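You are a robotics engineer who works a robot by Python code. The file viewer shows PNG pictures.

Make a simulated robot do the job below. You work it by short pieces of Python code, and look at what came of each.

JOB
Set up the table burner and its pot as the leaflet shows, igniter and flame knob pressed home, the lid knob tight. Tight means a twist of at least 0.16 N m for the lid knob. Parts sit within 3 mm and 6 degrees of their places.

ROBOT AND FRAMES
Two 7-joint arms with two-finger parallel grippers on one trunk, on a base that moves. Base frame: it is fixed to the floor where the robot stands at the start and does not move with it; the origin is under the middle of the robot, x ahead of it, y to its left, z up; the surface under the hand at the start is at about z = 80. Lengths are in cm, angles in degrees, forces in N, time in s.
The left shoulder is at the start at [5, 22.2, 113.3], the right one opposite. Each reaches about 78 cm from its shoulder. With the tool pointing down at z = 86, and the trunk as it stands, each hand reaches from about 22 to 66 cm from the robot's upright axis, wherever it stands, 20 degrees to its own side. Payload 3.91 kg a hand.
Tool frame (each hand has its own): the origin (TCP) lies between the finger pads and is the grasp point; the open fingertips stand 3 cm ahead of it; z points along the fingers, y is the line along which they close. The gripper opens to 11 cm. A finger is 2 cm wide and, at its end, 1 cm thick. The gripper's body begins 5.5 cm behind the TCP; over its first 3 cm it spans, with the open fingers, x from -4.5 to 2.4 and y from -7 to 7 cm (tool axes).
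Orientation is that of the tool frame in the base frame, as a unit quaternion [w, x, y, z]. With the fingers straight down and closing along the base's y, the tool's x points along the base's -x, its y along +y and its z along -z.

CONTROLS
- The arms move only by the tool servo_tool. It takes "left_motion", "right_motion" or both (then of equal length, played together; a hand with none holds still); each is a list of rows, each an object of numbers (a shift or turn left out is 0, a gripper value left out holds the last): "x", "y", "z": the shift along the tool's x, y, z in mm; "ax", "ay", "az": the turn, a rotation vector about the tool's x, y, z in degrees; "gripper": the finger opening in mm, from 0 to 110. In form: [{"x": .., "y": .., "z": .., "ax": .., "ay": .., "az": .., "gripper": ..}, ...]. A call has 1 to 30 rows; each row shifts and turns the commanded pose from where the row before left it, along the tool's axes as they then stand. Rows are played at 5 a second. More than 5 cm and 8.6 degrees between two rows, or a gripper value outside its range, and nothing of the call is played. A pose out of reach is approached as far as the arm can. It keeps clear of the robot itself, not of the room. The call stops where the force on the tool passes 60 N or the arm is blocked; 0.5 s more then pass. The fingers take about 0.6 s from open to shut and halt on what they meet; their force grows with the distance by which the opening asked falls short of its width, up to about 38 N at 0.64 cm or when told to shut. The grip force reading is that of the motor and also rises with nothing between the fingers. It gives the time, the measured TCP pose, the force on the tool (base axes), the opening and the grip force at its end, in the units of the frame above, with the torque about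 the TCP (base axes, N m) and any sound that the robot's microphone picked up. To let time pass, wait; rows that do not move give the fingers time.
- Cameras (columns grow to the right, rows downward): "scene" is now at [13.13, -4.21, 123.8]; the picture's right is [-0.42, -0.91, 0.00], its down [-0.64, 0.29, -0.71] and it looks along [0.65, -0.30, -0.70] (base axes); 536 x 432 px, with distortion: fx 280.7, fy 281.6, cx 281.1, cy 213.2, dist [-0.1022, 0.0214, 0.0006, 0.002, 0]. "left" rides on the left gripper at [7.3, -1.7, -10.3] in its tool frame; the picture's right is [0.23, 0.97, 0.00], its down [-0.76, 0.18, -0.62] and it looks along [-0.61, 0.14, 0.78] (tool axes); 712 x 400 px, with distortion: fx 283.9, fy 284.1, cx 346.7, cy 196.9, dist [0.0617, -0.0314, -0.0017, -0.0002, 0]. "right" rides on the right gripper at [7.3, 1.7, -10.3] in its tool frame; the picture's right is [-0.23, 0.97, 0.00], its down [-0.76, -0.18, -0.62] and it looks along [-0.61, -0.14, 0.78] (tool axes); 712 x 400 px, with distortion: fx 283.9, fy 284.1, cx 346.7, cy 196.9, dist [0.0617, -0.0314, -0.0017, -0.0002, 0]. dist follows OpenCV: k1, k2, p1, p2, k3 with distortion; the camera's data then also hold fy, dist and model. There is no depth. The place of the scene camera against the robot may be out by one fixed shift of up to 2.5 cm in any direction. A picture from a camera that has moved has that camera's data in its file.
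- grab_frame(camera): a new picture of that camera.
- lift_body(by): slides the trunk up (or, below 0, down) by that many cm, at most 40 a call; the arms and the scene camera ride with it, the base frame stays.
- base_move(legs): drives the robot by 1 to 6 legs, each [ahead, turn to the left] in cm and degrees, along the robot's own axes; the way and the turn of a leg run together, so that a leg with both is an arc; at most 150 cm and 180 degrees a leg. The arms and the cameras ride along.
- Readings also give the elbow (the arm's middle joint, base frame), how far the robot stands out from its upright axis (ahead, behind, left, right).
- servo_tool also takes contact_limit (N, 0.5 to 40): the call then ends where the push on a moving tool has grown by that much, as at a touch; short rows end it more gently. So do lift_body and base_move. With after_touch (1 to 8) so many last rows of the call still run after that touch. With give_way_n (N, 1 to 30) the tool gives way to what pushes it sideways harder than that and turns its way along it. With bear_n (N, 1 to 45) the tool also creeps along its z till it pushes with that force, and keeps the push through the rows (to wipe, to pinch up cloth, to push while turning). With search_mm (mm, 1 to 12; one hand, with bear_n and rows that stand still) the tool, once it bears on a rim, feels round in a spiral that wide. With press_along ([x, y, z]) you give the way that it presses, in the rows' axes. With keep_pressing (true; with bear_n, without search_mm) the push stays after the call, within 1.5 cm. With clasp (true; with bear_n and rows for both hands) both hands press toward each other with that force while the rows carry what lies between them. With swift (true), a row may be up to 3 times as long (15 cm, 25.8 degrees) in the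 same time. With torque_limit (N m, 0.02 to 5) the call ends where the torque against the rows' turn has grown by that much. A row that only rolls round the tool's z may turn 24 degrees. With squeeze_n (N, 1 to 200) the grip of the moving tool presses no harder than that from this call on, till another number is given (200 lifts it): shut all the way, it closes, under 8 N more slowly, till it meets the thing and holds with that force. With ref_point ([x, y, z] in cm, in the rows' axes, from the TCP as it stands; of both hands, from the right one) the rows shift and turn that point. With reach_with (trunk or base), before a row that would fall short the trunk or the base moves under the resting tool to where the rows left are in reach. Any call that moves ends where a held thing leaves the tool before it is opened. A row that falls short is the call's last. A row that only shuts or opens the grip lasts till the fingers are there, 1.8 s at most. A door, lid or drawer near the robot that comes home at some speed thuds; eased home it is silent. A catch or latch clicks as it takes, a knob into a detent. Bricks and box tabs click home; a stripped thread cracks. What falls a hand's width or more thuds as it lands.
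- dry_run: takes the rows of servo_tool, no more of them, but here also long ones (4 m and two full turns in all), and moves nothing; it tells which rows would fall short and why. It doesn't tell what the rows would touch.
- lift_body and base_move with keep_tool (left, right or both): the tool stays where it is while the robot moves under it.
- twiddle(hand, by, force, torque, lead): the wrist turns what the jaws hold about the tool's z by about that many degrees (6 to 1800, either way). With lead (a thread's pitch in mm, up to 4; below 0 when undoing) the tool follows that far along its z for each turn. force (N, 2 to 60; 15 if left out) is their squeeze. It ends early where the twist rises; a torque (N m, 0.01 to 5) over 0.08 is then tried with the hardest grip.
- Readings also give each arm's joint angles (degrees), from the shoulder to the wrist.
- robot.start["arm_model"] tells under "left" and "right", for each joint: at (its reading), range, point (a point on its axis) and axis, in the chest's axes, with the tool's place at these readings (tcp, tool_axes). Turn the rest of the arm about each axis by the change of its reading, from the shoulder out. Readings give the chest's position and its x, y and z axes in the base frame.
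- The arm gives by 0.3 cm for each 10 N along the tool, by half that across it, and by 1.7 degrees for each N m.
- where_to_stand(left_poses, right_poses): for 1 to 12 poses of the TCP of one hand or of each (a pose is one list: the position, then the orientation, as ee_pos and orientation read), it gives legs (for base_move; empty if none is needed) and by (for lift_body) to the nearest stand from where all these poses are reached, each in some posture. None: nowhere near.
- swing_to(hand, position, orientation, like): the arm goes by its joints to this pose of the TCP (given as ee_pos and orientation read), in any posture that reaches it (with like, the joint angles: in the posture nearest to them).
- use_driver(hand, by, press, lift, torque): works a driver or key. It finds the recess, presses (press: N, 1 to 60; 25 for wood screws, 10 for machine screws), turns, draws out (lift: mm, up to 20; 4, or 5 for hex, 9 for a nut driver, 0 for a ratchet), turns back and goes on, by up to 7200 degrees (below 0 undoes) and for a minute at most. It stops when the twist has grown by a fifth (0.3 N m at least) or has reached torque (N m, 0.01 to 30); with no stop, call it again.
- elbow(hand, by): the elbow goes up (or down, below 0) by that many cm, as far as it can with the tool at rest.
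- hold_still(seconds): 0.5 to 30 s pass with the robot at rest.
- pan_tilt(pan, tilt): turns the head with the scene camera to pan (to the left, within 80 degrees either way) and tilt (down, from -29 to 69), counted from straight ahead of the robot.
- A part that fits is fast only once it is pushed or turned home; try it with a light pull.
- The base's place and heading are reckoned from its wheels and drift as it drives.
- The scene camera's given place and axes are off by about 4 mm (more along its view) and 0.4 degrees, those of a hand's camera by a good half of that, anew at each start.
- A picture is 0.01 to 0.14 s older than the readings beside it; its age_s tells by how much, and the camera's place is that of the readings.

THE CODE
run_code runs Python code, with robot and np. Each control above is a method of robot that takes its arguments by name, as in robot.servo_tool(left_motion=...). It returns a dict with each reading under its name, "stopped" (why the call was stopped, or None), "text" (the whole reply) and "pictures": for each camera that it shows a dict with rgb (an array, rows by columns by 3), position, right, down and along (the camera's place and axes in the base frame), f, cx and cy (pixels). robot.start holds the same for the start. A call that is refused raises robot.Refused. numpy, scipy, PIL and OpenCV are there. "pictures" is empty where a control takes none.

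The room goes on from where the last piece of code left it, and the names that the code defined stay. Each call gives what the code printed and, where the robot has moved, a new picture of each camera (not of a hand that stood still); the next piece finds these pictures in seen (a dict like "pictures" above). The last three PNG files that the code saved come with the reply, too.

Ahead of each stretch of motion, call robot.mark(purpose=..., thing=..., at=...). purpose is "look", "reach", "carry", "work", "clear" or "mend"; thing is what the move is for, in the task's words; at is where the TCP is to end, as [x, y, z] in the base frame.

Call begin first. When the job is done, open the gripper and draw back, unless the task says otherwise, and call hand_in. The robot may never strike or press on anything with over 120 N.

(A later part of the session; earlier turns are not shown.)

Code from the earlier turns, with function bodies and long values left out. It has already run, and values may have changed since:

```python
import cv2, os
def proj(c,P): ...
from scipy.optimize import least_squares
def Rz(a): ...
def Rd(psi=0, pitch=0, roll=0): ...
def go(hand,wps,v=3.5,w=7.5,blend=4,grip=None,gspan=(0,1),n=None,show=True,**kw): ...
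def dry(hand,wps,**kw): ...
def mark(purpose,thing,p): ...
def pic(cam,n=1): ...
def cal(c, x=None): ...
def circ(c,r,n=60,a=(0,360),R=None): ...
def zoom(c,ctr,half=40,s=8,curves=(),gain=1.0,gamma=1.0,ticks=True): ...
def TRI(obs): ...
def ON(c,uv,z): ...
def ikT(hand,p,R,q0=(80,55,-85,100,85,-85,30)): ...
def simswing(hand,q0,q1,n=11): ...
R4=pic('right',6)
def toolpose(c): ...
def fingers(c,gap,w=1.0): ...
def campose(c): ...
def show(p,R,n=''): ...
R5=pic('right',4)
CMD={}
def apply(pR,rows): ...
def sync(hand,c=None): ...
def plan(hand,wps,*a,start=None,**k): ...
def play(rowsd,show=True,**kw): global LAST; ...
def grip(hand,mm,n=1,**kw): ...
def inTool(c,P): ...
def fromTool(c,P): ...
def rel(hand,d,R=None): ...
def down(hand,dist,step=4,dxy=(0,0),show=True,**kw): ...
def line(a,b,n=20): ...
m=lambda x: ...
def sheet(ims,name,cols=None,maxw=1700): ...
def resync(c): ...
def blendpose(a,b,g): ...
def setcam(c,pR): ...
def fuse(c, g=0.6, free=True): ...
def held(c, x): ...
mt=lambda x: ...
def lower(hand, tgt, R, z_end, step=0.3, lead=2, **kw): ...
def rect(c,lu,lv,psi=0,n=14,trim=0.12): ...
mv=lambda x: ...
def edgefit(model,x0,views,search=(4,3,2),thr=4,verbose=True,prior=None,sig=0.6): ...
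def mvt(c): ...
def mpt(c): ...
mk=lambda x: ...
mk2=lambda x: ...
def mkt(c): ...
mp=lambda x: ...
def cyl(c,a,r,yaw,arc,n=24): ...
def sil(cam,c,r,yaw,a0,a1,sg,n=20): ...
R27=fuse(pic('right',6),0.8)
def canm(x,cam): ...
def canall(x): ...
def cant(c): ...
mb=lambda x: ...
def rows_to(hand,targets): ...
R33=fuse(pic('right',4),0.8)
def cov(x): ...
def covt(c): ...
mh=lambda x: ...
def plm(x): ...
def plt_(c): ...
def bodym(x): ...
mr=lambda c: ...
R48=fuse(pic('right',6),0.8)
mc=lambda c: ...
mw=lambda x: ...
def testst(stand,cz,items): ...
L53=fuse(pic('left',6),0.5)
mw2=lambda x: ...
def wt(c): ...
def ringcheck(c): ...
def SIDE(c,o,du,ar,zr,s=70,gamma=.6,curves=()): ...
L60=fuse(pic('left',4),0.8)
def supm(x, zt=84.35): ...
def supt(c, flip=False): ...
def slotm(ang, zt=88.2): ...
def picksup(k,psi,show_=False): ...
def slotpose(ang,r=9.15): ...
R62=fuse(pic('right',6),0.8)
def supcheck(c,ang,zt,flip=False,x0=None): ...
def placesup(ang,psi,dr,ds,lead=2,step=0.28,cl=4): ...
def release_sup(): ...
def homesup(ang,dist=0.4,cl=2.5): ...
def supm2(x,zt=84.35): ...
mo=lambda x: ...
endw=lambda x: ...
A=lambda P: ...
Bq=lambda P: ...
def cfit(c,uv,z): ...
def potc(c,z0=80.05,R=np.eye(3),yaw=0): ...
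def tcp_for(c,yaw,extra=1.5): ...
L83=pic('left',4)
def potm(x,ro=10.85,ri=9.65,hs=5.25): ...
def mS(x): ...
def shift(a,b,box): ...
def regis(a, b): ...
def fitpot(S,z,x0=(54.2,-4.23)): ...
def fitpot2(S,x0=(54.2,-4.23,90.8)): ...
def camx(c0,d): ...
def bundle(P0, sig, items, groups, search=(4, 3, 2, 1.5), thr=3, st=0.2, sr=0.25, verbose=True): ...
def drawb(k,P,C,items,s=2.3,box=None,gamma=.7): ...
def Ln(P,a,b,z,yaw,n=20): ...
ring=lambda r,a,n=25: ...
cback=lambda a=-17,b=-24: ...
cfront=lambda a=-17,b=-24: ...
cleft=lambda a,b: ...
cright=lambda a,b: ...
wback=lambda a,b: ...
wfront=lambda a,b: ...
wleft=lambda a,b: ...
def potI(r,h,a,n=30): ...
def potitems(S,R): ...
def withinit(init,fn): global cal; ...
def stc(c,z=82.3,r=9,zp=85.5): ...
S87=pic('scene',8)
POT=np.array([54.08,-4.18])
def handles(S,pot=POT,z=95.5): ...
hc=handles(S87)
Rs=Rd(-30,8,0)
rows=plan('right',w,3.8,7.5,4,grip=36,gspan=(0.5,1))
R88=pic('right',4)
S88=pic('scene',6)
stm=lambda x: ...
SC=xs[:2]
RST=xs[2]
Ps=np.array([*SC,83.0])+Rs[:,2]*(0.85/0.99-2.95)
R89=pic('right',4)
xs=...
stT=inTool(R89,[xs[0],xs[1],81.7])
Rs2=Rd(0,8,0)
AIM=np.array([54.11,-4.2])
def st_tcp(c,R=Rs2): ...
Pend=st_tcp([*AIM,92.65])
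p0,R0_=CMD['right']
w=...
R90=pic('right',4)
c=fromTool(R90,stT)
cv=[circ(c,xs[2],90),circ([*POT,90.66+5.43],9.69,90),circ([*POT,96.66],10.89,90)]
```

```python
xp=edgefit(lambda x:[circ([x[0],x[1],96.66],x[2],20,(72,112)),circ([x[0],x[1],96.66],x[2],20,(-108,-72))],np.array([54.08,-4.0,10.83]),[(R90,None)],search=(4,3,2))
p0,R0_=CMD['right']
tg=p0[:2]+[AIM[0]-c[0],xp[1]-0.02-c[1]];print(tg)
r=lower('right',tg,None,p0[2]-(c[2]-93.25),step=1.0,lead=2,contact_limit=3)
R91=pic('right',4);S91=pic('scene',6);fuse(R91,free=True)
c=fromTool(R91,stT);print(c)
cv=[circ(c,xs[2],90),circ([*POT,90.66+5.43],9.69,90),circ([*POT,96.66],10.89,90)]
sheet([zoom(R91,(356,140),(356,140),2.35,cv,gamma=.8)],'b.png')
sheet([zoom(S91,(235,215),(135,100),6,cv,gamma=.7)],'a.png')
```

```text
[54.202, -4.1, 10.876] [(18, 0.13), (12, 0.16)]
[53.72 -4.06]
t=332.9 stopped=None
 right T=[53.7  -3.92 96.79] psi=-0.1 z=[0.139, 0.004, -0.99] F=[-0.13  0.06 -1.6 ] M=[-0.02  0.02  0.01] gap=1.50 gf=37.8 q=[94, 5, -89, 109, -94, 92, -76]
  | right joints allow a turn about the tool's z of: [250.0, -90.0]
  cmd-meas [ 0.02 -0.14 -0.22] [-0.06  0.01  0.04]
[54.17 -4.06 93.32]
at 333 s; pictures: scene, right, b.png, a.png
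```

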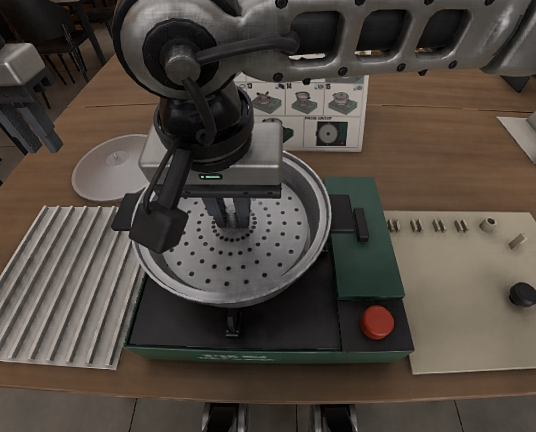

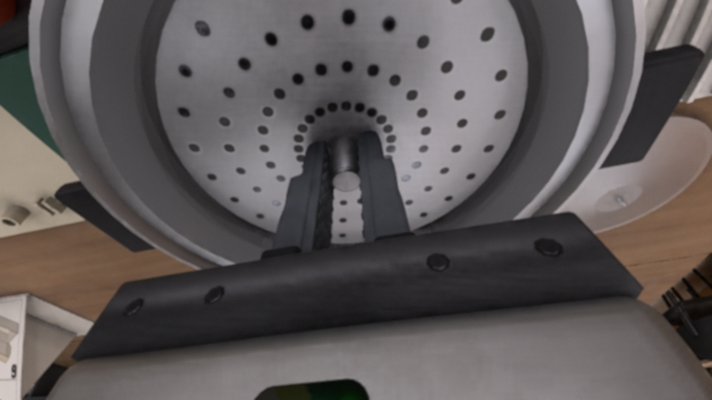

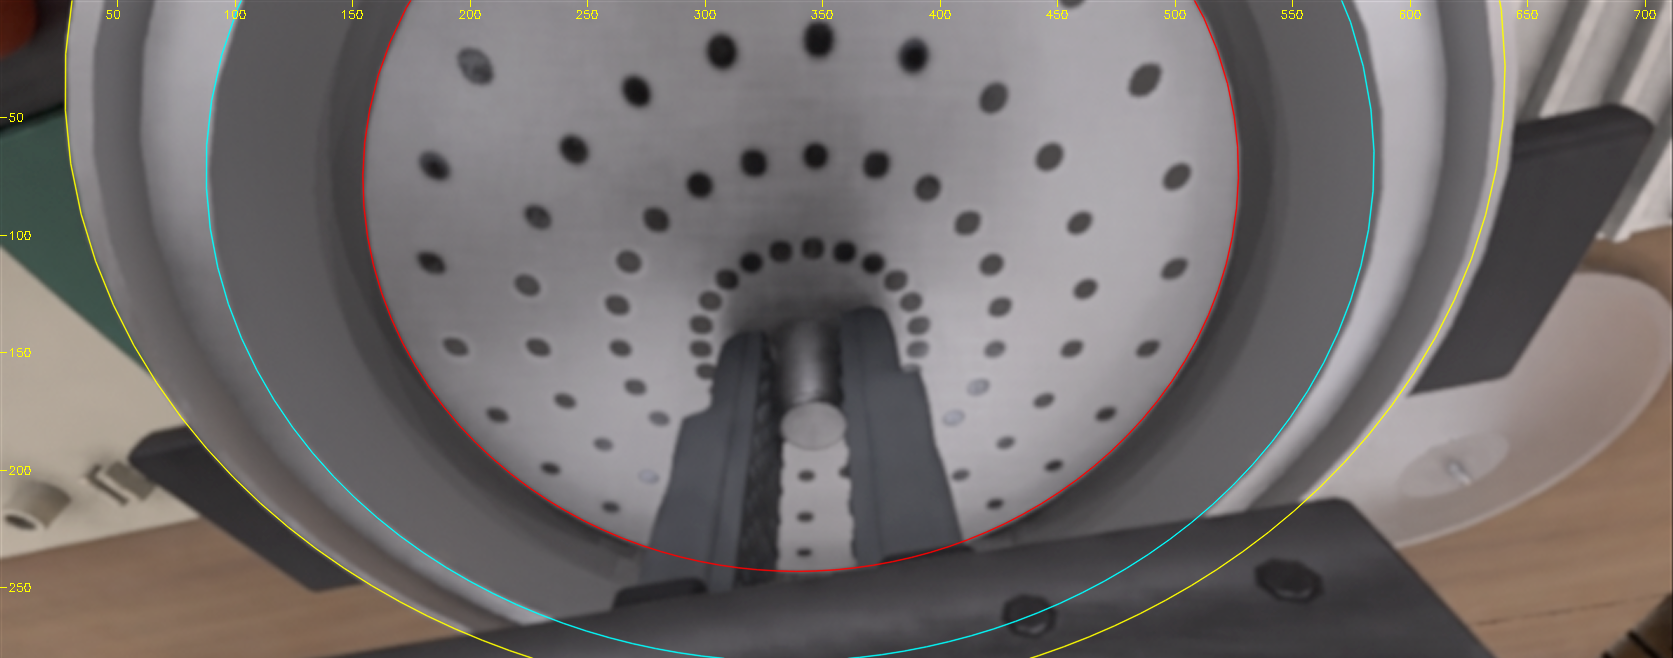

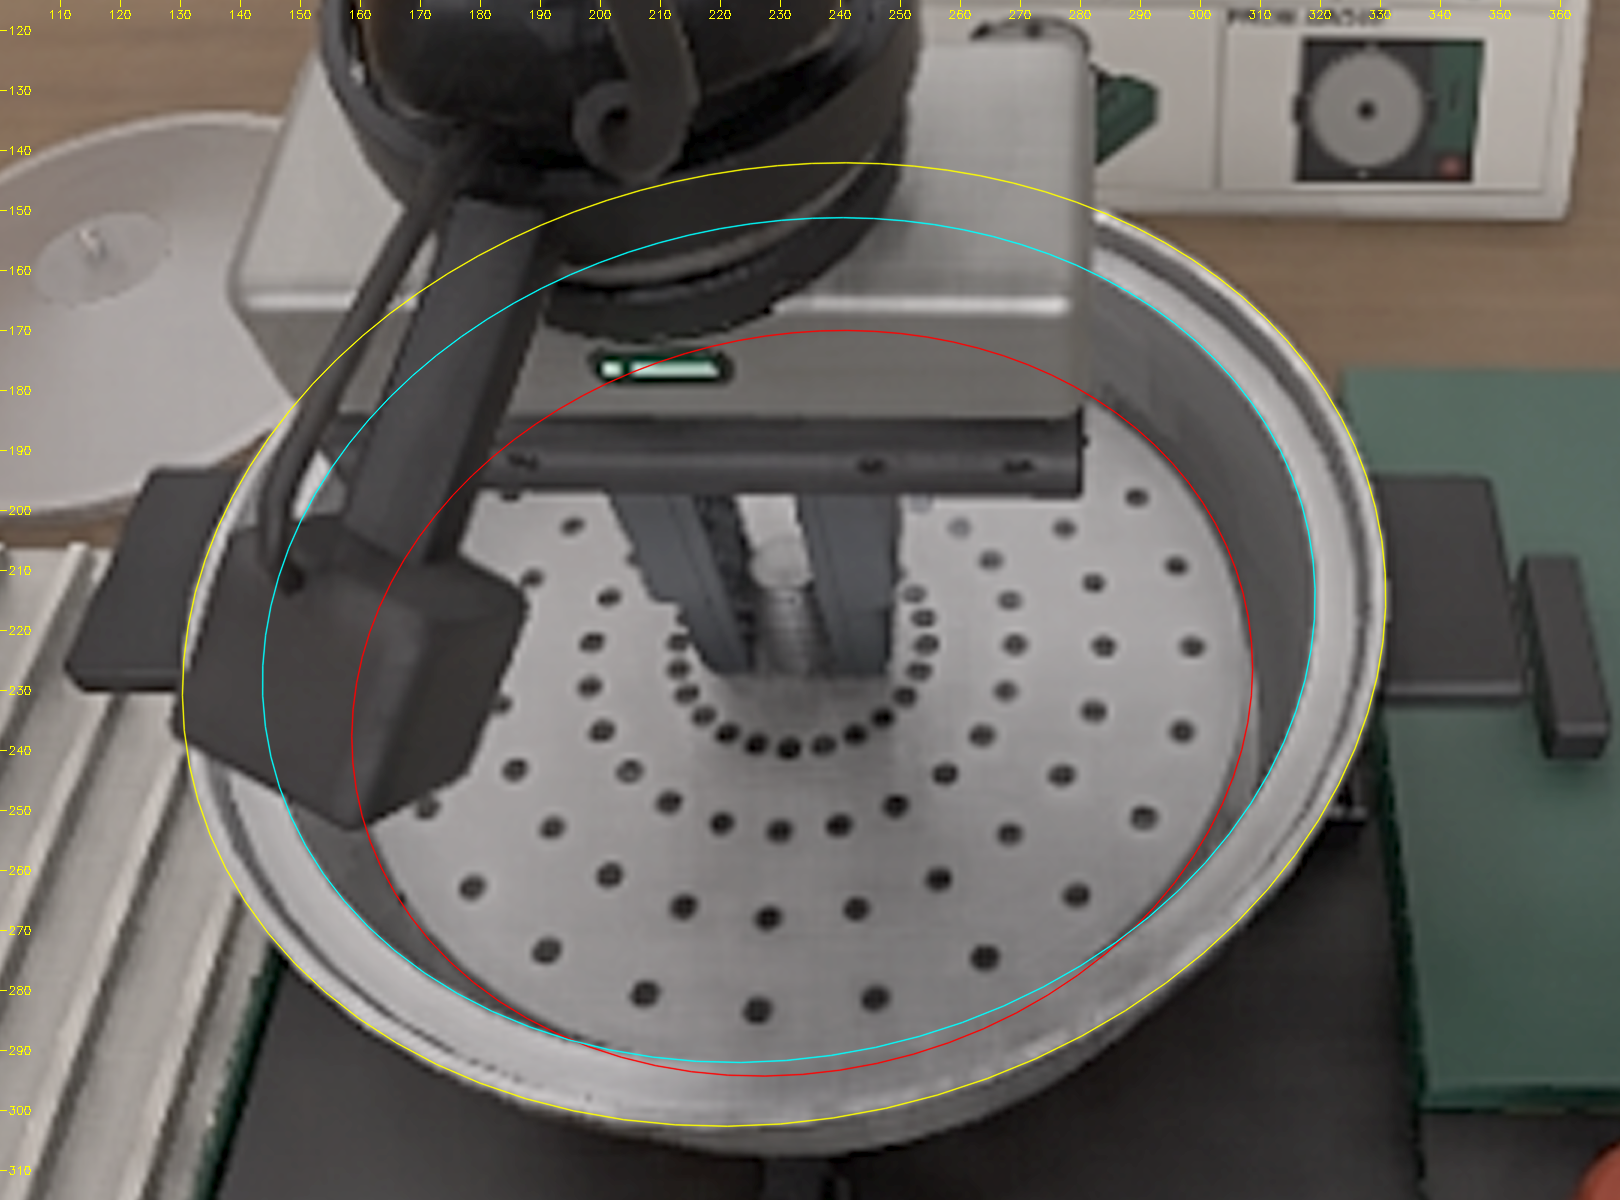

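```python
xp=edgefit(lambda x:[circ([x[0],x[1],x[2]+5.43],9.69,25,(45,108)),circ([x[0],x[1],x[2]+5.43],9.69,25,(-108,-35)),circ([x[0],x[1],x[2]+6],10.89,25,(58,108)),circ([x[0],x[1],x[2]+6],10.89,25,(-108,-45))],np.array([54.1,-4.1,90.66]),[(R91,None)],search=(4,3,2))
xq=edgefit(lambda x:[circ([x[0],x[1],c[2]],x[2],30,(35,120)),circ([x[0],x[1],c[2]],x[2],30,(-120,-30))],np.array([c[0],c[1],8.91]),[(R91,None)],search=(3,2))
print('hand: steamer-pot',xq[:2]-xp[:2])
xq2=edgefit(lambda x:[circ([x[0],x[1],c[2]],8.91,30,(-110,-40)),circ([x[0],x[1],c[2]],8.91,20,(110,140))],np.array([c[0],c[1]-0.1]),[(S91,None)],search=(3,2))
xp2=edgefit(lambda x:[circ([x[0],x[1],96.66],10.891,60,(100,320)),circ([x[0],x[1],96.09],9.686,30,(-100,-40))],np.array([*POT]),[(S91,None)],search=(3,2))
print('scene: steamer-pot',xq2-xp2)
```

```text
[53.961, -4.099, 90.698] [(21, 0.23), (18, 0.29), (14, 0.48), (18, 0.6)]
[54.198, -4.036, 8.914] [(30, 0.06), (24, 0.06)]
hand: steamer-pot [0.24 0.06]
[54.463, -3.93] [(28, 1.1), (19, 0.37)]
[54.055, -4.187] [(58, 0.14), (30, 0.1)]
scene: steamer-pot [0.41 0.26]
at 333 s; pictures: none, as the robot has not moved
```

```python
from scipy import ndimage as ndi
def holes(c,ctr,z,rmax=8.3,amin=3,amax=140,sg=4):
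    g=cv2.cvtColor(c['rgb'],cv2.COLOR_RGB2GRAY).astype(np.float32);bg=cv2.morphologyEx(g,cv2.MORPH_CLOSE,cv2.getStructuringElement(cv2.MORPH_ELLIPSE,(4*sg+1,4*sg+1)));d=(bg-g)/bg
    lab,n=ndi.label(d>0.22);out=[]
    for i in range(1,n+1):
        m=lab==i;a=m.sum()
        if amin<=a<=amax:
            ys,xs_=np.nonzero(m)
            if a<0.55*(np.ptp(ys)+1)*(np.ptp(xs_)+1) or max(np.ptp(ys),np.ptp(xs_))>2.2*min(np.ptp(ys),np.ptp(xs_))+1: continue
            w=d[m];uv=np.array([(xs_*w).sum(),(ys*w).sum()])/w.sum();P=ON(c,uv,z)
            if 2<np.linalg.norm(P[:2]-ctr[:2])<rmax: out.append(uv)
    return np.array(out)
hR=holes(R91,c,c[2]);PR=np.array([ON(R91,q,c[2]) for q in hR])[:,:2];rr=np.linalg.norm(PR-xq[:2],axis=1);print(np.round(np.sort(rr),2))
hS=holes(S91,c,c[2],sg=2,amax=25);print(len(hS))
RAD=np.array([np.median(rr[abs(rr-k)<0.5]) for k in (2.5,4.25,6,7.7)]);print(RAD)
def holefit(cam,h,x0,zfree=False):
    def f(x):
        z=x[2] if zfree else x0[2];P=np.array([ON(cam,q,z) for q in h])[:,:2];r=np.linalg.norm(P-x[:2],axis=1)
        return r-RAD[np.abs(r[:,None]-RAD).argmin(1)]
    s=least_squares(f,np.array(x0[:3] if zfree else x0[:2]),loss='cauchy',f_scale=0.04);return np.round(s.x,3),round(float(np.median(abs(s.fun))),3)
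print(holefit(R91,hR,c),holefit(S91,hS,c),holefit(S91,hS,c,True))
```

```text
[2.13 2.47 2.49 2.49 2.49 2.49 2.5  2.5  2.5  2.5  2.5  2.51 2.51 2.51 2.55 2.62 3.79 4.28 4.28 4.28 4.29 4.29 4.29 4.29 4.29 4.29 4.29 4.29 4.29
 4.3  4.3  4.3  4.3  4.3  4.35 6.07 6.07 6.08 6.08 6.08 6.08 6.08 6.09 6.09 6.09 6.09 6.09 6.1  6.1  7.86 7.86 7.86 7.86 7.86 7.86 7.86 7.87 7.87
 7.88 7.88 7.89 7.89]
57
[2.5  4.29 6.09 7.86]
(array([54.2 , -4.04]), 0.005) (array([54.27, -4.01]), 0.04) (array([54.46, -3.96, 92.94]), 0.009)
at 333 s; pictures: none, as the robot has not moved
```

```python
p0,R0_=CMD['right']
r=lower('right',p0[:2]+[-0.05,-0.11],None,p0[2]-1.15,step=0.16,lead=2,contact_limit=3.5)
R92=pic('right',4);S92=pic('scene',6);fuse(R92,free=False)
c=fromTool(R92,stT);print(c)
potR=lambda x:[circ([x[0],x[1],x[2]+5.43],9.69,25,(50,105)),circ([x[0],x[1],x[2]+5.43],9.69,25,(-105,-40)),circ([x[0],x[1],x[2]+6],10.89,25,(62,105)),circ([x[0],x[1],x[2]+6],10.89,25,(-105,-50))]
xp=edgefit(potR,np.array([54.0,-4.1,90.66]),[(R92,None)],search=(5,3,2))
print(holefit(R92,holes(R92,c,c[2]),c),holefit(S92,holes(S92,c,c[2],sg=2,amax=25),c,True))
```

```text
t=334.5 stopped=stopped in row 6 (right hand): the force on the tool changed by as much as was asked; the commanded pose now lies on the row's line, as far along as the tool got
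 right T=[53.73 -4.34 96.14] psi=-0.1 z=[0.139, 0.004, -0.99] F=[ 0.63 -0.51 -1.6 ] M=[-0.    0.01 -0.01] gap=1.50 gf=38.2 q=[93, 6, -89, 109, -94, 92, -76]
  | right joints allow a turn about the tool's z of: [250.0, -90.0]
  | stopped in row 6 (right hand): the force on the tool changed by as much as was asked; the commanded pose now lies on the row's line, as far along as the tool got
  cmd-meas [0. 0. 0.] [0. 0. 0.]
[54.11 -4.32 92.81]
[53.995, -4.249, 90.718] [(19, 0.2), (21, 0.39), (14, 0.45), (23, 0.62)]
(array([54.14, -4.3 ]), 0.004) (array([54.36, -4.08, 92.4 ]), 0.007)
at 335 s; pictures: scene, right
```

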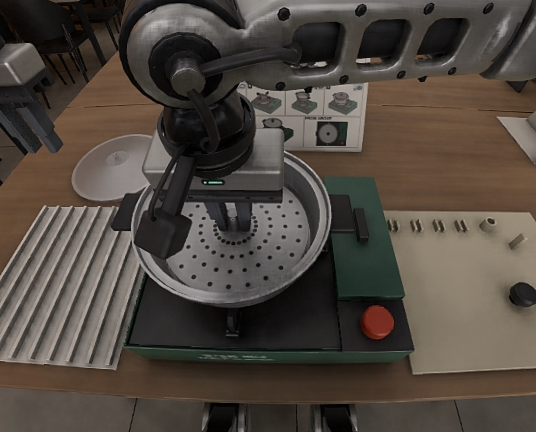

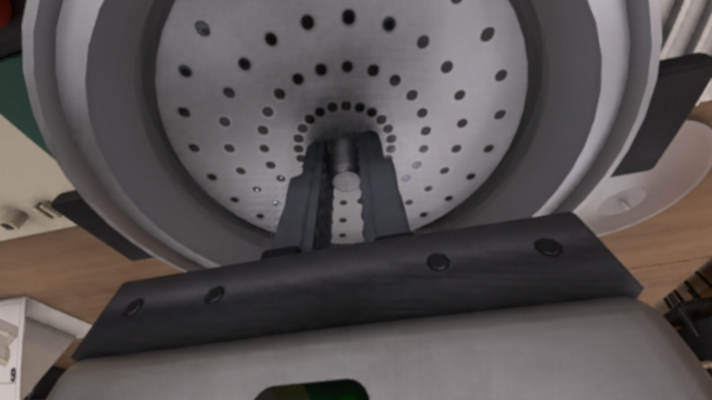

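```python
ims=[]
for c,P,hh in [(c_,[78.4,25.3,83],3.2) for c_ in (L83,L53,L60,R62,R90,S87)]:
    uv=proj(cal(c),np.array(P,float));d=np.linalg.norm(cal(c)['position']-P);h=max(14,int(284*hh/d*1.2))
    ims.append(zoom(c,uv,(h,h),280/h,gamma=1.3));print(np.round(cal(c)['position'],1))
sheet(ims,'a.png',3)
ims=[]
for c,P,hh in [(c_,[49,-47,82.5],3.5) for c_ in (R33,R48,R27,S92,R4,R5)]:
    uv=proj(cal(c),np.array(P,float));d=np.linalg.norm(cal(c)['position']-P);h=max(14,int(284*hh/d*1.3));print(uv,np.round(cal(c)['position'],1))
    if np.isfinite(uv).all(): ims.append(zoom(c,uv,(h,h),280/h,gamma=.5))
sheet(ims,'b.png',3)
```

```text
[ 56.9  22.2 110.2]
[ 61.   30.5 108.1]
[ 56.9  22.2 110.1]
[ 56.1  -2.6 105. ]
[ 45.   -2.5 111.5]
[ 34.7  -9.7 120.4]
[290.27  92.59] [ 42.9 -38.8 108.4]
[291.37  19.38] [ 47.9 -44.   98.1]
[279.83 149.89] [ 60.1 -55.7 105.3]
[529.9  295.68] [ 34.7  -9.7 120.4]
[ 294.91 -151.3 ] [ 54.6 -45.3 108.3]
[nan nan] [ 55.4 -45.2  97.4]
at 335 s; pictures: a.png, b.png
```

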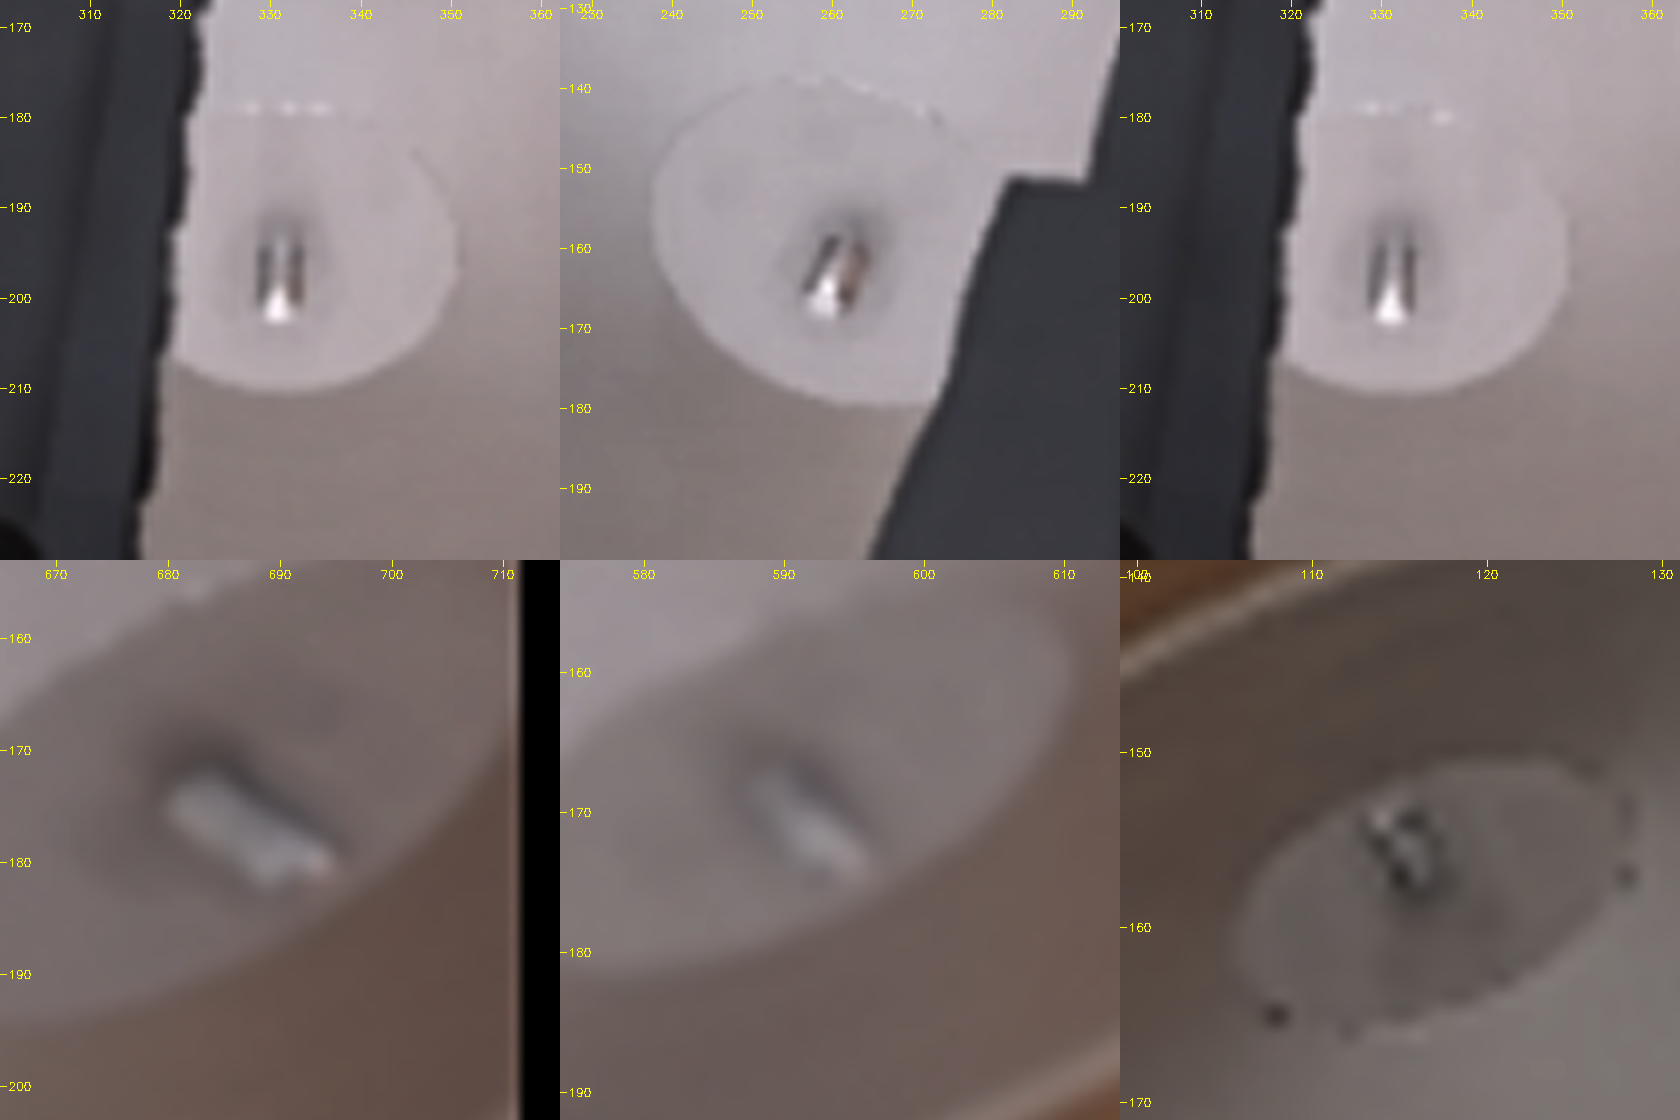

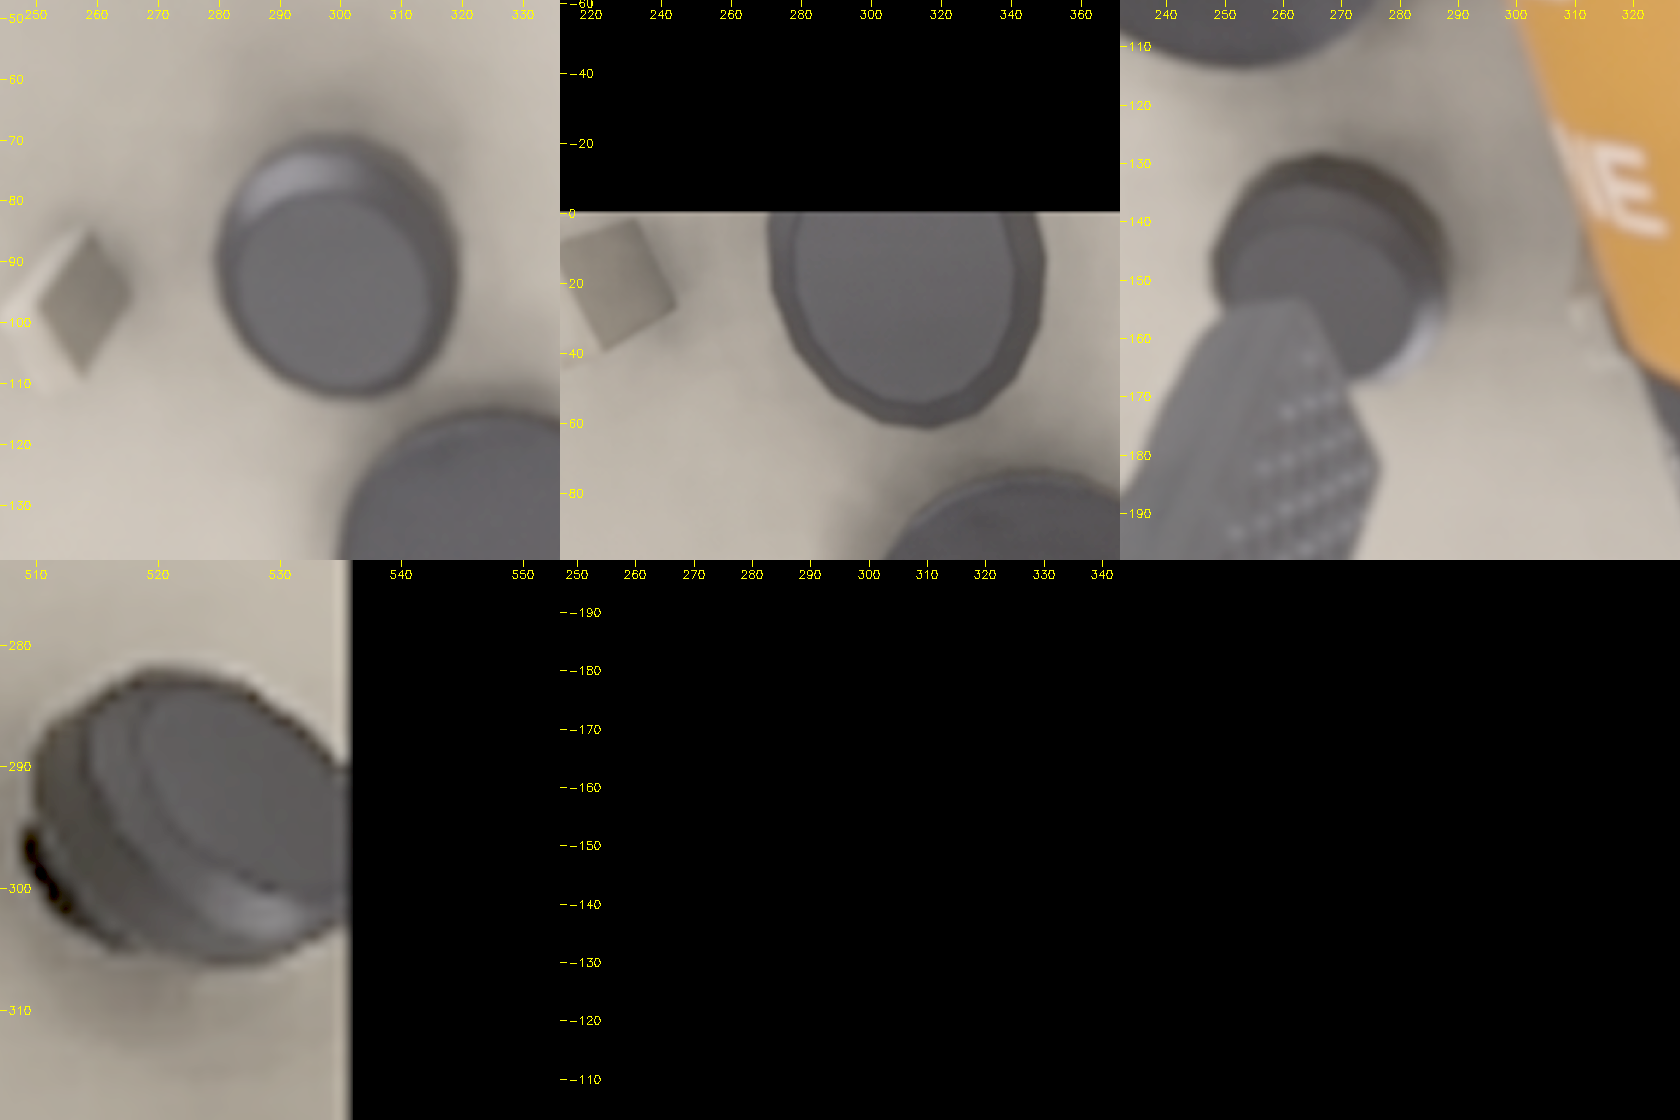

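```python
print('stud top',TRI([(L83,(331,201)),(L53,(259,166.5)),(R62,(692,180.5)),(R90,(594,174)),(S87,(114.8,153.8))]))
print('stud base',TRI([(L83,(331.3,194.5)),(L53,(261.8,160)),(R62,(682.5,174)),(R90,(589.5,168)),(S87,(116.3,157.8))]))
print('knob top',TRI([(R33,(298.7,95.3)),(R27,(266.5,154)),(S92,(528,291.7))]))
def lidm(x): return [circ([x[0],x[1],x[2]],x[3],40,(100,260)),circ([x[0],x[1],x[4]],x[5],30,(-100,60))]
xl=edgefit(lambda x:[circ([x[0],x[1],x[2]],x[3],90)],np.array([78.4,25.3,80.6,10.4]),[(L83,None),(R90,None),(S87,None),(L53,None),(R62,None)],search=(4,3,2))
ims=[]
for c in (L83,R90,S87,R62):
    P=[78.4,25.3,81];uv=proj(cal(c),np.array(P,float));d=np.linalg.norm(cal(c)['position']-P);h=int(284*12/d*1.25)
    ims.append(zoom(c,uv,(h,int(h*.8)),420/h,[circ(xl[:3],xl[3],90)],gamma=1))
sheet(ims,'a.png',2)
```

```text
stud top (array([78.51, 25.22, 83.31]), [[-0.5, -0.8], [0.9, -0.4], [-0.5, 1.0], [0.9, -0.1], [0.2, -0.3]])
stud base (array([78.39, 25.23, 82.26]), [[-0.2, -0.3], [0.6, -0.3], [0.2, 0.0], [0.9, 0.1], [0.6, -0.1]])
knob top (array([ 49.29, -46.11,  83.42]), [[0.5, 0.0], [0.6, 0.3], [-0.0, -0.1]])
[78.501, 25.19, 80.595, 10.423] [(68, 0.34), (90, 0.26), (90, 0.34), (87, 0.31), (46, 0.25)]
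at 335 s; pictures: a.png
```

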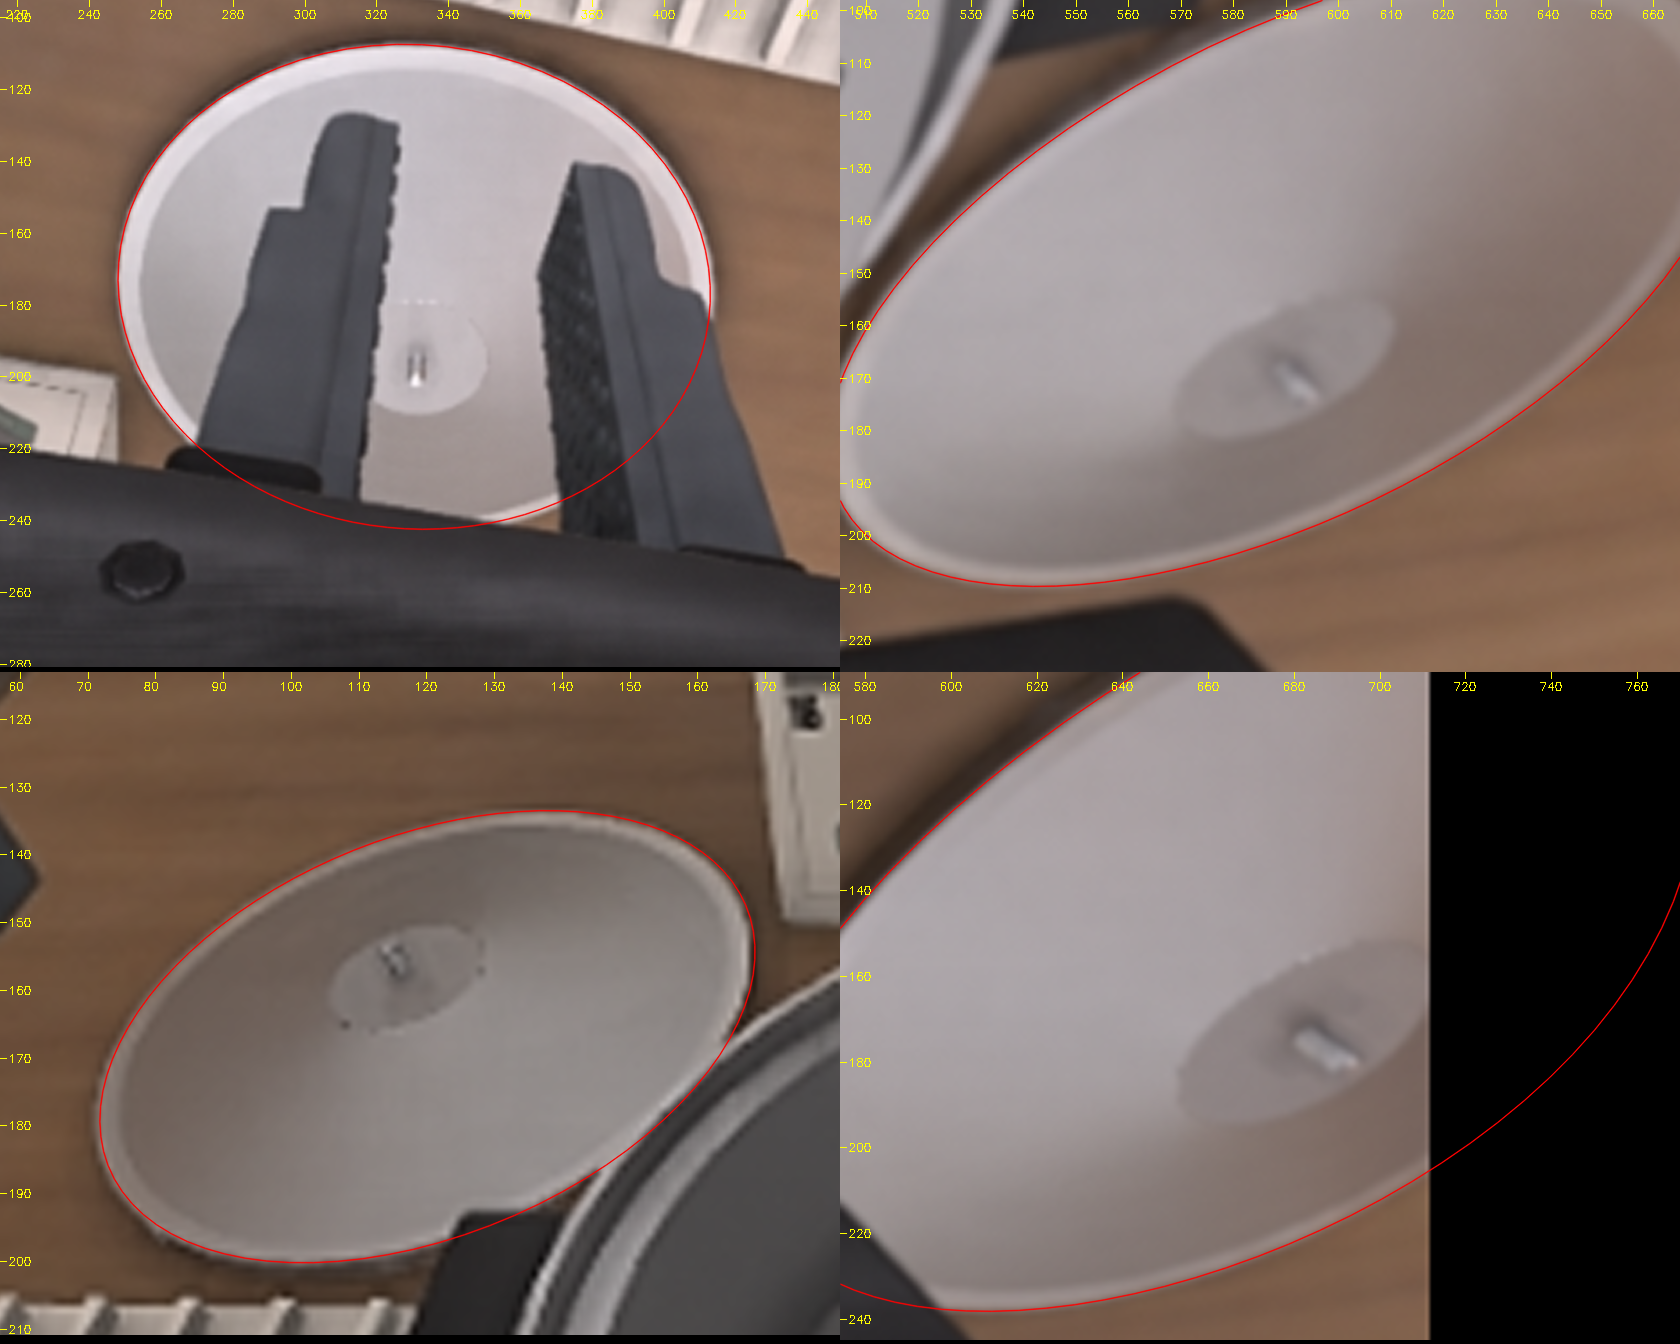

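```python
print('post base corners',ON(R33,(265.5,95),80.7),ON(R33,(258.5,85.5),80.7),ON(R33,(257.5,108.5),80.7),'R48',ON(R48,(244,27),80.7),ON(R48,(233,2),80.7))
LC=np.array([78.48,25.21]);KC=np.array([49.29,-46.11])
Rl=Rd(10,0,0);Rk=Rd(-75,0,0)
p0,R0_=CMD['right']
mark('clear','steamer plate',p0+[0,0,7])
r=play({'right':[{'z':0.8,'gripper':26},{'x':0}]},show=False)
wr=[(p0+[-0.3,0,7.0],R0_),(np.array([51,-28,102.]),Rd(-40,3,0)),(np.array([*KC,93.]),Rk),(np.array([*KC,90.]),Rk)]
wl=[(np.array([76,25,93.]),Rd(8,0,0)),(np.array([*LC,89.3]),Rl)]
dry('right',wr+[(np.array([*KC,84.4]),Rk)]);dry('left',wl+[(np.array([*LC,85.1]),Rl)])
rr=plan('right',wr,3.6,7.5,4,grip=54,gspan=(0.35,0.9))
rl=plan('left',wl,2,7.5,4,n=len(rr)-3,grip=20,gspan=(0.2,0.9))
mark('reach','lid',[*LC,85.2])
r=play({'right':rr,'left':[{'x':0}]*3+rl})
R93=pic('right',4);L93=pic('left',4);S93=pic('scene',8);fuse(R93);fuse(L93)
fitpot2(S93,(54.1,-4.2,90.65));print(holefit(S93,holes(S93,c,92.4,sg=2,amax=25),[54.36,-4.08,92.4],True))
sheet([zoom(L93,(356,130),(356,130),2.35,[circ([*LC,80.6],10.42,90),circ([*LC,82.2],2.5),circ([*LC,83.35],0.3)],gamma=1.2),zoom(R93,(356,130),(356,130),2.35,[circ([*KC,83.42],1.55),circ([*KC,82.9],1.9)],gamma=.6)],'a.png',1)
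```

```text
post base corners [ 48.7  -49.88  80.7 ] [ 47.7  -49.98  80.7 ] [ 49.51 -51.35  80.7 ] R48 [ 48.7  -49.86  80.7 ] [ 47.6  -49.82  80.7 ]
19 every row is in reach
9 every row is in reach
t=339.2 stopped=None
 right T=[ 49.26 -45.93  90.04] psi=-74.7 z=[-0.004, 0.0, -1.0] F=[-0.52 -0.31 -0.4 ] M=[-0.02  0.03  0.03] gap=5.40 gf=0.0 q=[77, 96, -87, 133, -96, 82, -67]
 left T=[78.44 25.28 89.29] psi=9.6 z=[0.003, -0.003, -1.0] F=[ 0.18 -0.47 -0.4 ] M=[ 0.02  0.03 -0.02] gap=1.98 gf=0.0 q=[81, 39, -82, 53, 83, -88, 23]
  | left joints allow a turn about the tool's z of: [190.0, -150.0]
  | right joints allow a turn about the tool's z of: [230.0, -100.0]
  cmd-meas [ 0.03 -0.18 -0.04] [-0.   -0.25 -0.3 ]
  cmd-meas [ 0.04 -0.07  0.01] [0.19 0.17 0.41]
[54.051, -4.175, 90.652, 0.075, 0.033] [(50, 0.34), (44, 0.11), (50, 0.11), (50, 0.1), (50, 0.11)]
Traceback (most recent call last):
  File "code133", line 15, in <module>
    fitpot2(S93,(54.1,-4.2,90.65));print(holefit(S93,holes(S93,c,92.4,sg=2,amax=25),[54.36,-4.08,92.4],True))
                                                     ~~~~~^^^^^^^^^^^^^^^^^^^^^^^^^
  File "code129", line 11, in holes
    if 2<np.linalg.norm(P[:2]-ctr[:2])<rmax: out.append(uv)
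                              ~~~^^^^
KeyError: slice(None, 2, None)
at 339 s; pictures: scene, right, left
```

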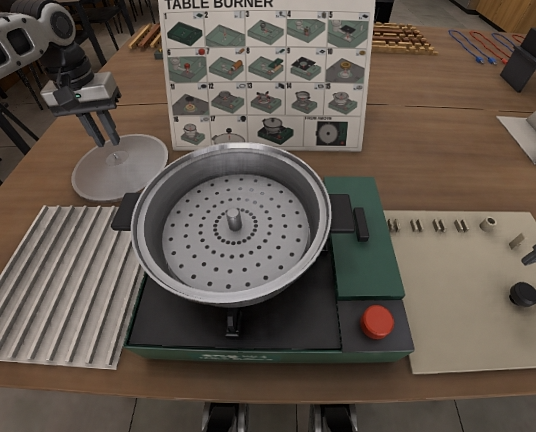

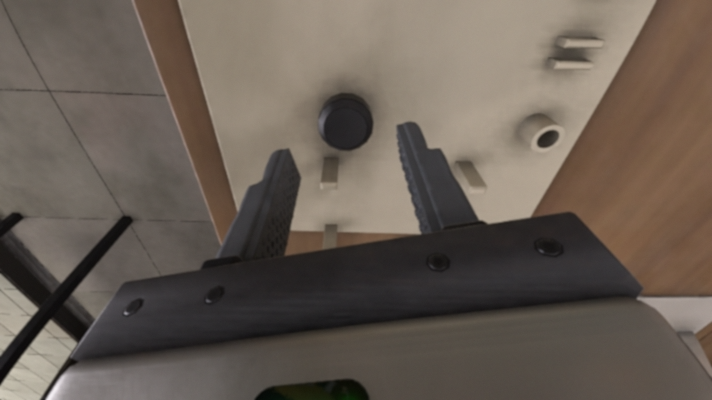

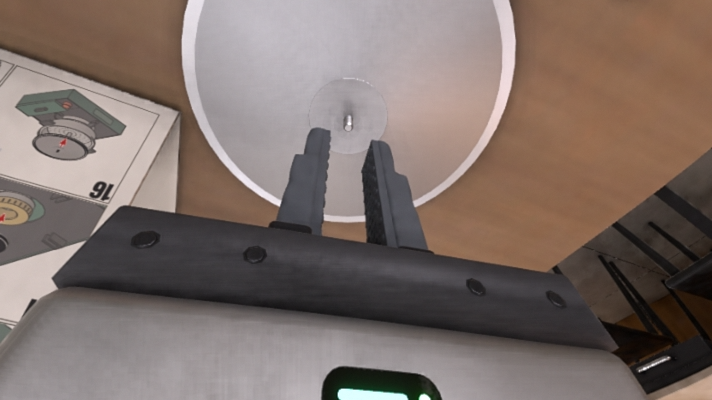

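```python
cs=np.array([54.36,-4.08,92.4]);hh=holes(S93,cs,92.4,sg=2,amax=25);o=holefit(S93,hh,cs,True);print(o)
cp=cal(S93)['position']
for z in (92.6,92.8,93.0): print(z,cp+(o[0]-cp)*(z-cp[2])/(o[0][2]-cp[2]))
xl=edgefit(lambda x:[circ([x[0],x[1],80.6],x[2],30,(25,115)),circ([x[0],x[1],80.6],x[2],30,(-95,-15)),circ([x[0],x[1],x[3]],x[4],40,(50,330))],np.array([*LC,10.42,82.2,2.5]),[(L93,None)],search=(4,3,2),thr=2)
a=zoom(L93,(350,120),(60,50),8,[circ([*xl[:2],xl[3]],xl[4]),circ([*xl[:2],xl[3]],0.3),circ([*xl[:2],xl[3]+1.15],0.3)],gamma=1.5)
b=zoom(R93,(346,125),(60,50),8,[circ([*KC,83.42],1.55),circ([*KC,82.9],1.9),circ([*KC,82.1],1.9)],gamma=.5)
sheet([a,b],'a.png',2,maxw=1900)
```

```text
(array([54.38, -4.07, 92.34]), 0.007)
92.6 [54.2  -4.12 92.6 ]
92.8 [54.06 -4.16 92.8 ]
93.0 [53.92 -4.2  93.  ]
[78.48, 25.264, 10.493, 82.113, 2.484] [(27, 0.06), (30, 0.08), (36, 0.3)]
at 339 s; pictures: a.png
```

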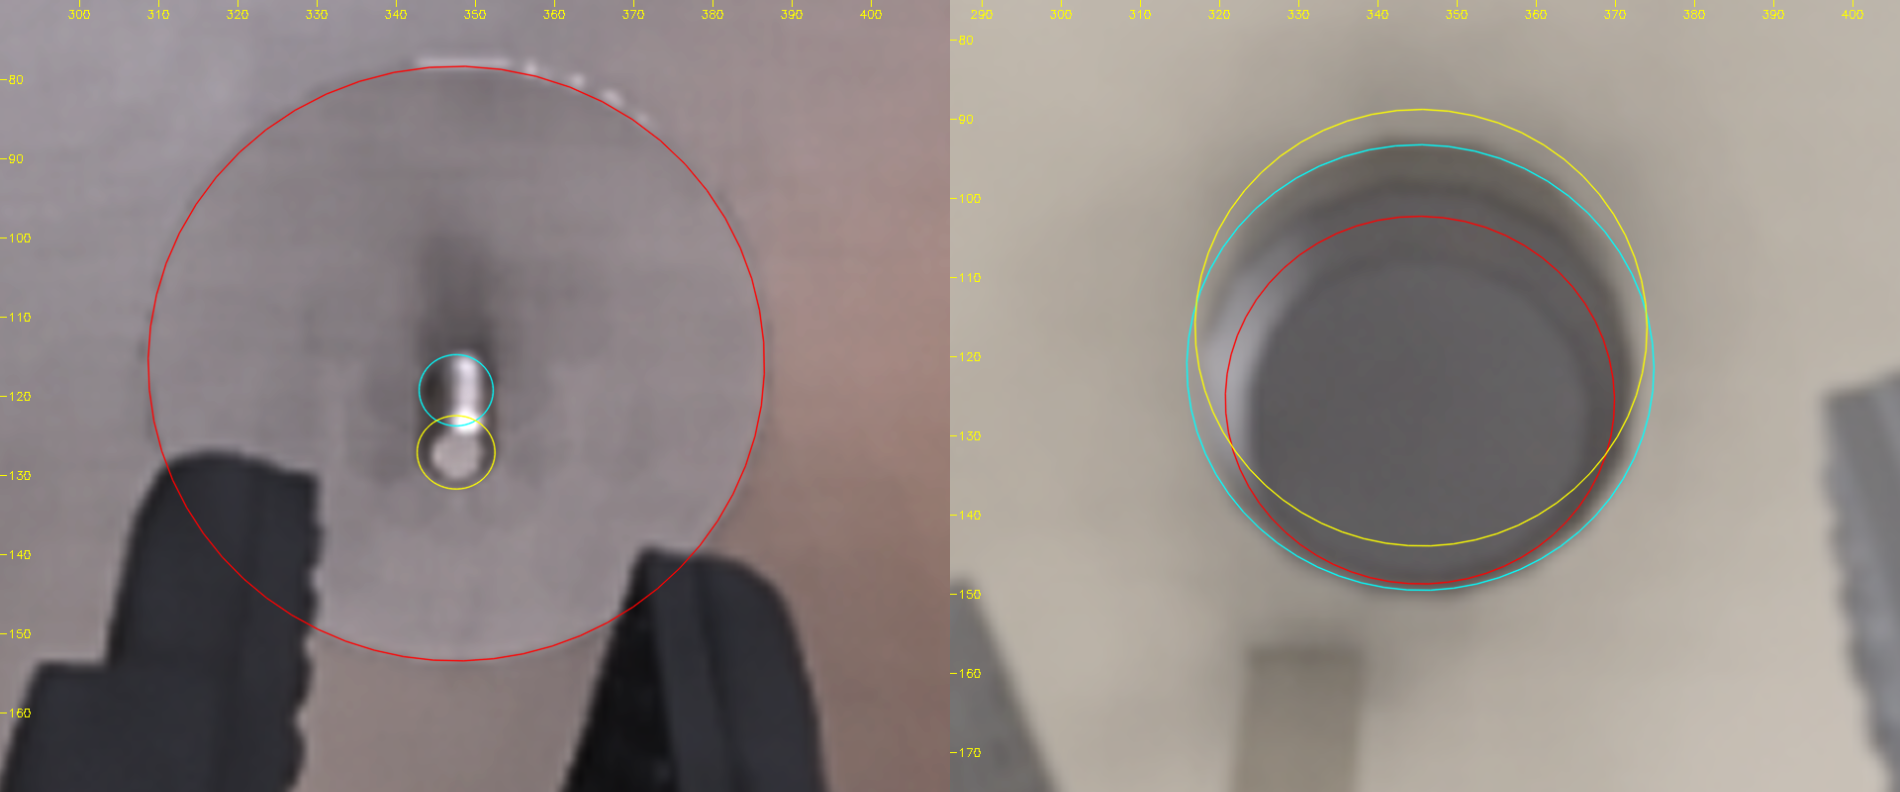

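```python
LC=np.array([78.48,25.26])
p0,R0_=CMD['left']
zs=[88.2,87.0,86.1,85.6,85.4,85.25,85.1,84.95,84.8]
rows=rows_to('left',[(np.array([*(p0[:2]+(LC-p0[:2])*min(1,(i+1)/2)),z]),Rl) for i,z in enumerate(zs)])
rows[1]['gripper']=15
r=play({'left':rows},contact_limit=3)
L94=pic('left',4)
sheet([zoom(L94,(350,160),(90,60),8,[circ([*LC,82.15],2.48),circ([*LC,82.15],0.3),circ([*LC,83.3],0.3)],gamma=1.2)],'a.png')
print(inTool(L94,[*LC,82.15]))
```

```text
t=341.7 stopped=stopped in row 7 (left hand): the force on the tool changed by as much as was asked; the commanded pose now lies on the row's line, as far along as the tool got
 left T=[78.52 25.12 85.41] psi=10.2 z=[0.003, 0.005, -1.0] F=[ 0.25  0.74 -0.2 ] M=[0.01 0.   0.  ] gap=1.47 gf=0.0 q=[77, 37, -82, 50, 81, -84, 22]
  | left joints allow a turn about the tool's z of: [190.0, -150.0]
  | stopped in row 7 (left hand): the force on the tool changed by as much as was asked; the commanded pose now lies on the row's line, as far along as the tool got
  cmd-meas [0. 0. 0.] [0. 0. 0.]
[ 0.01 -0.02  3.35]
at 342 s; pictures: scene, left, a.png
```

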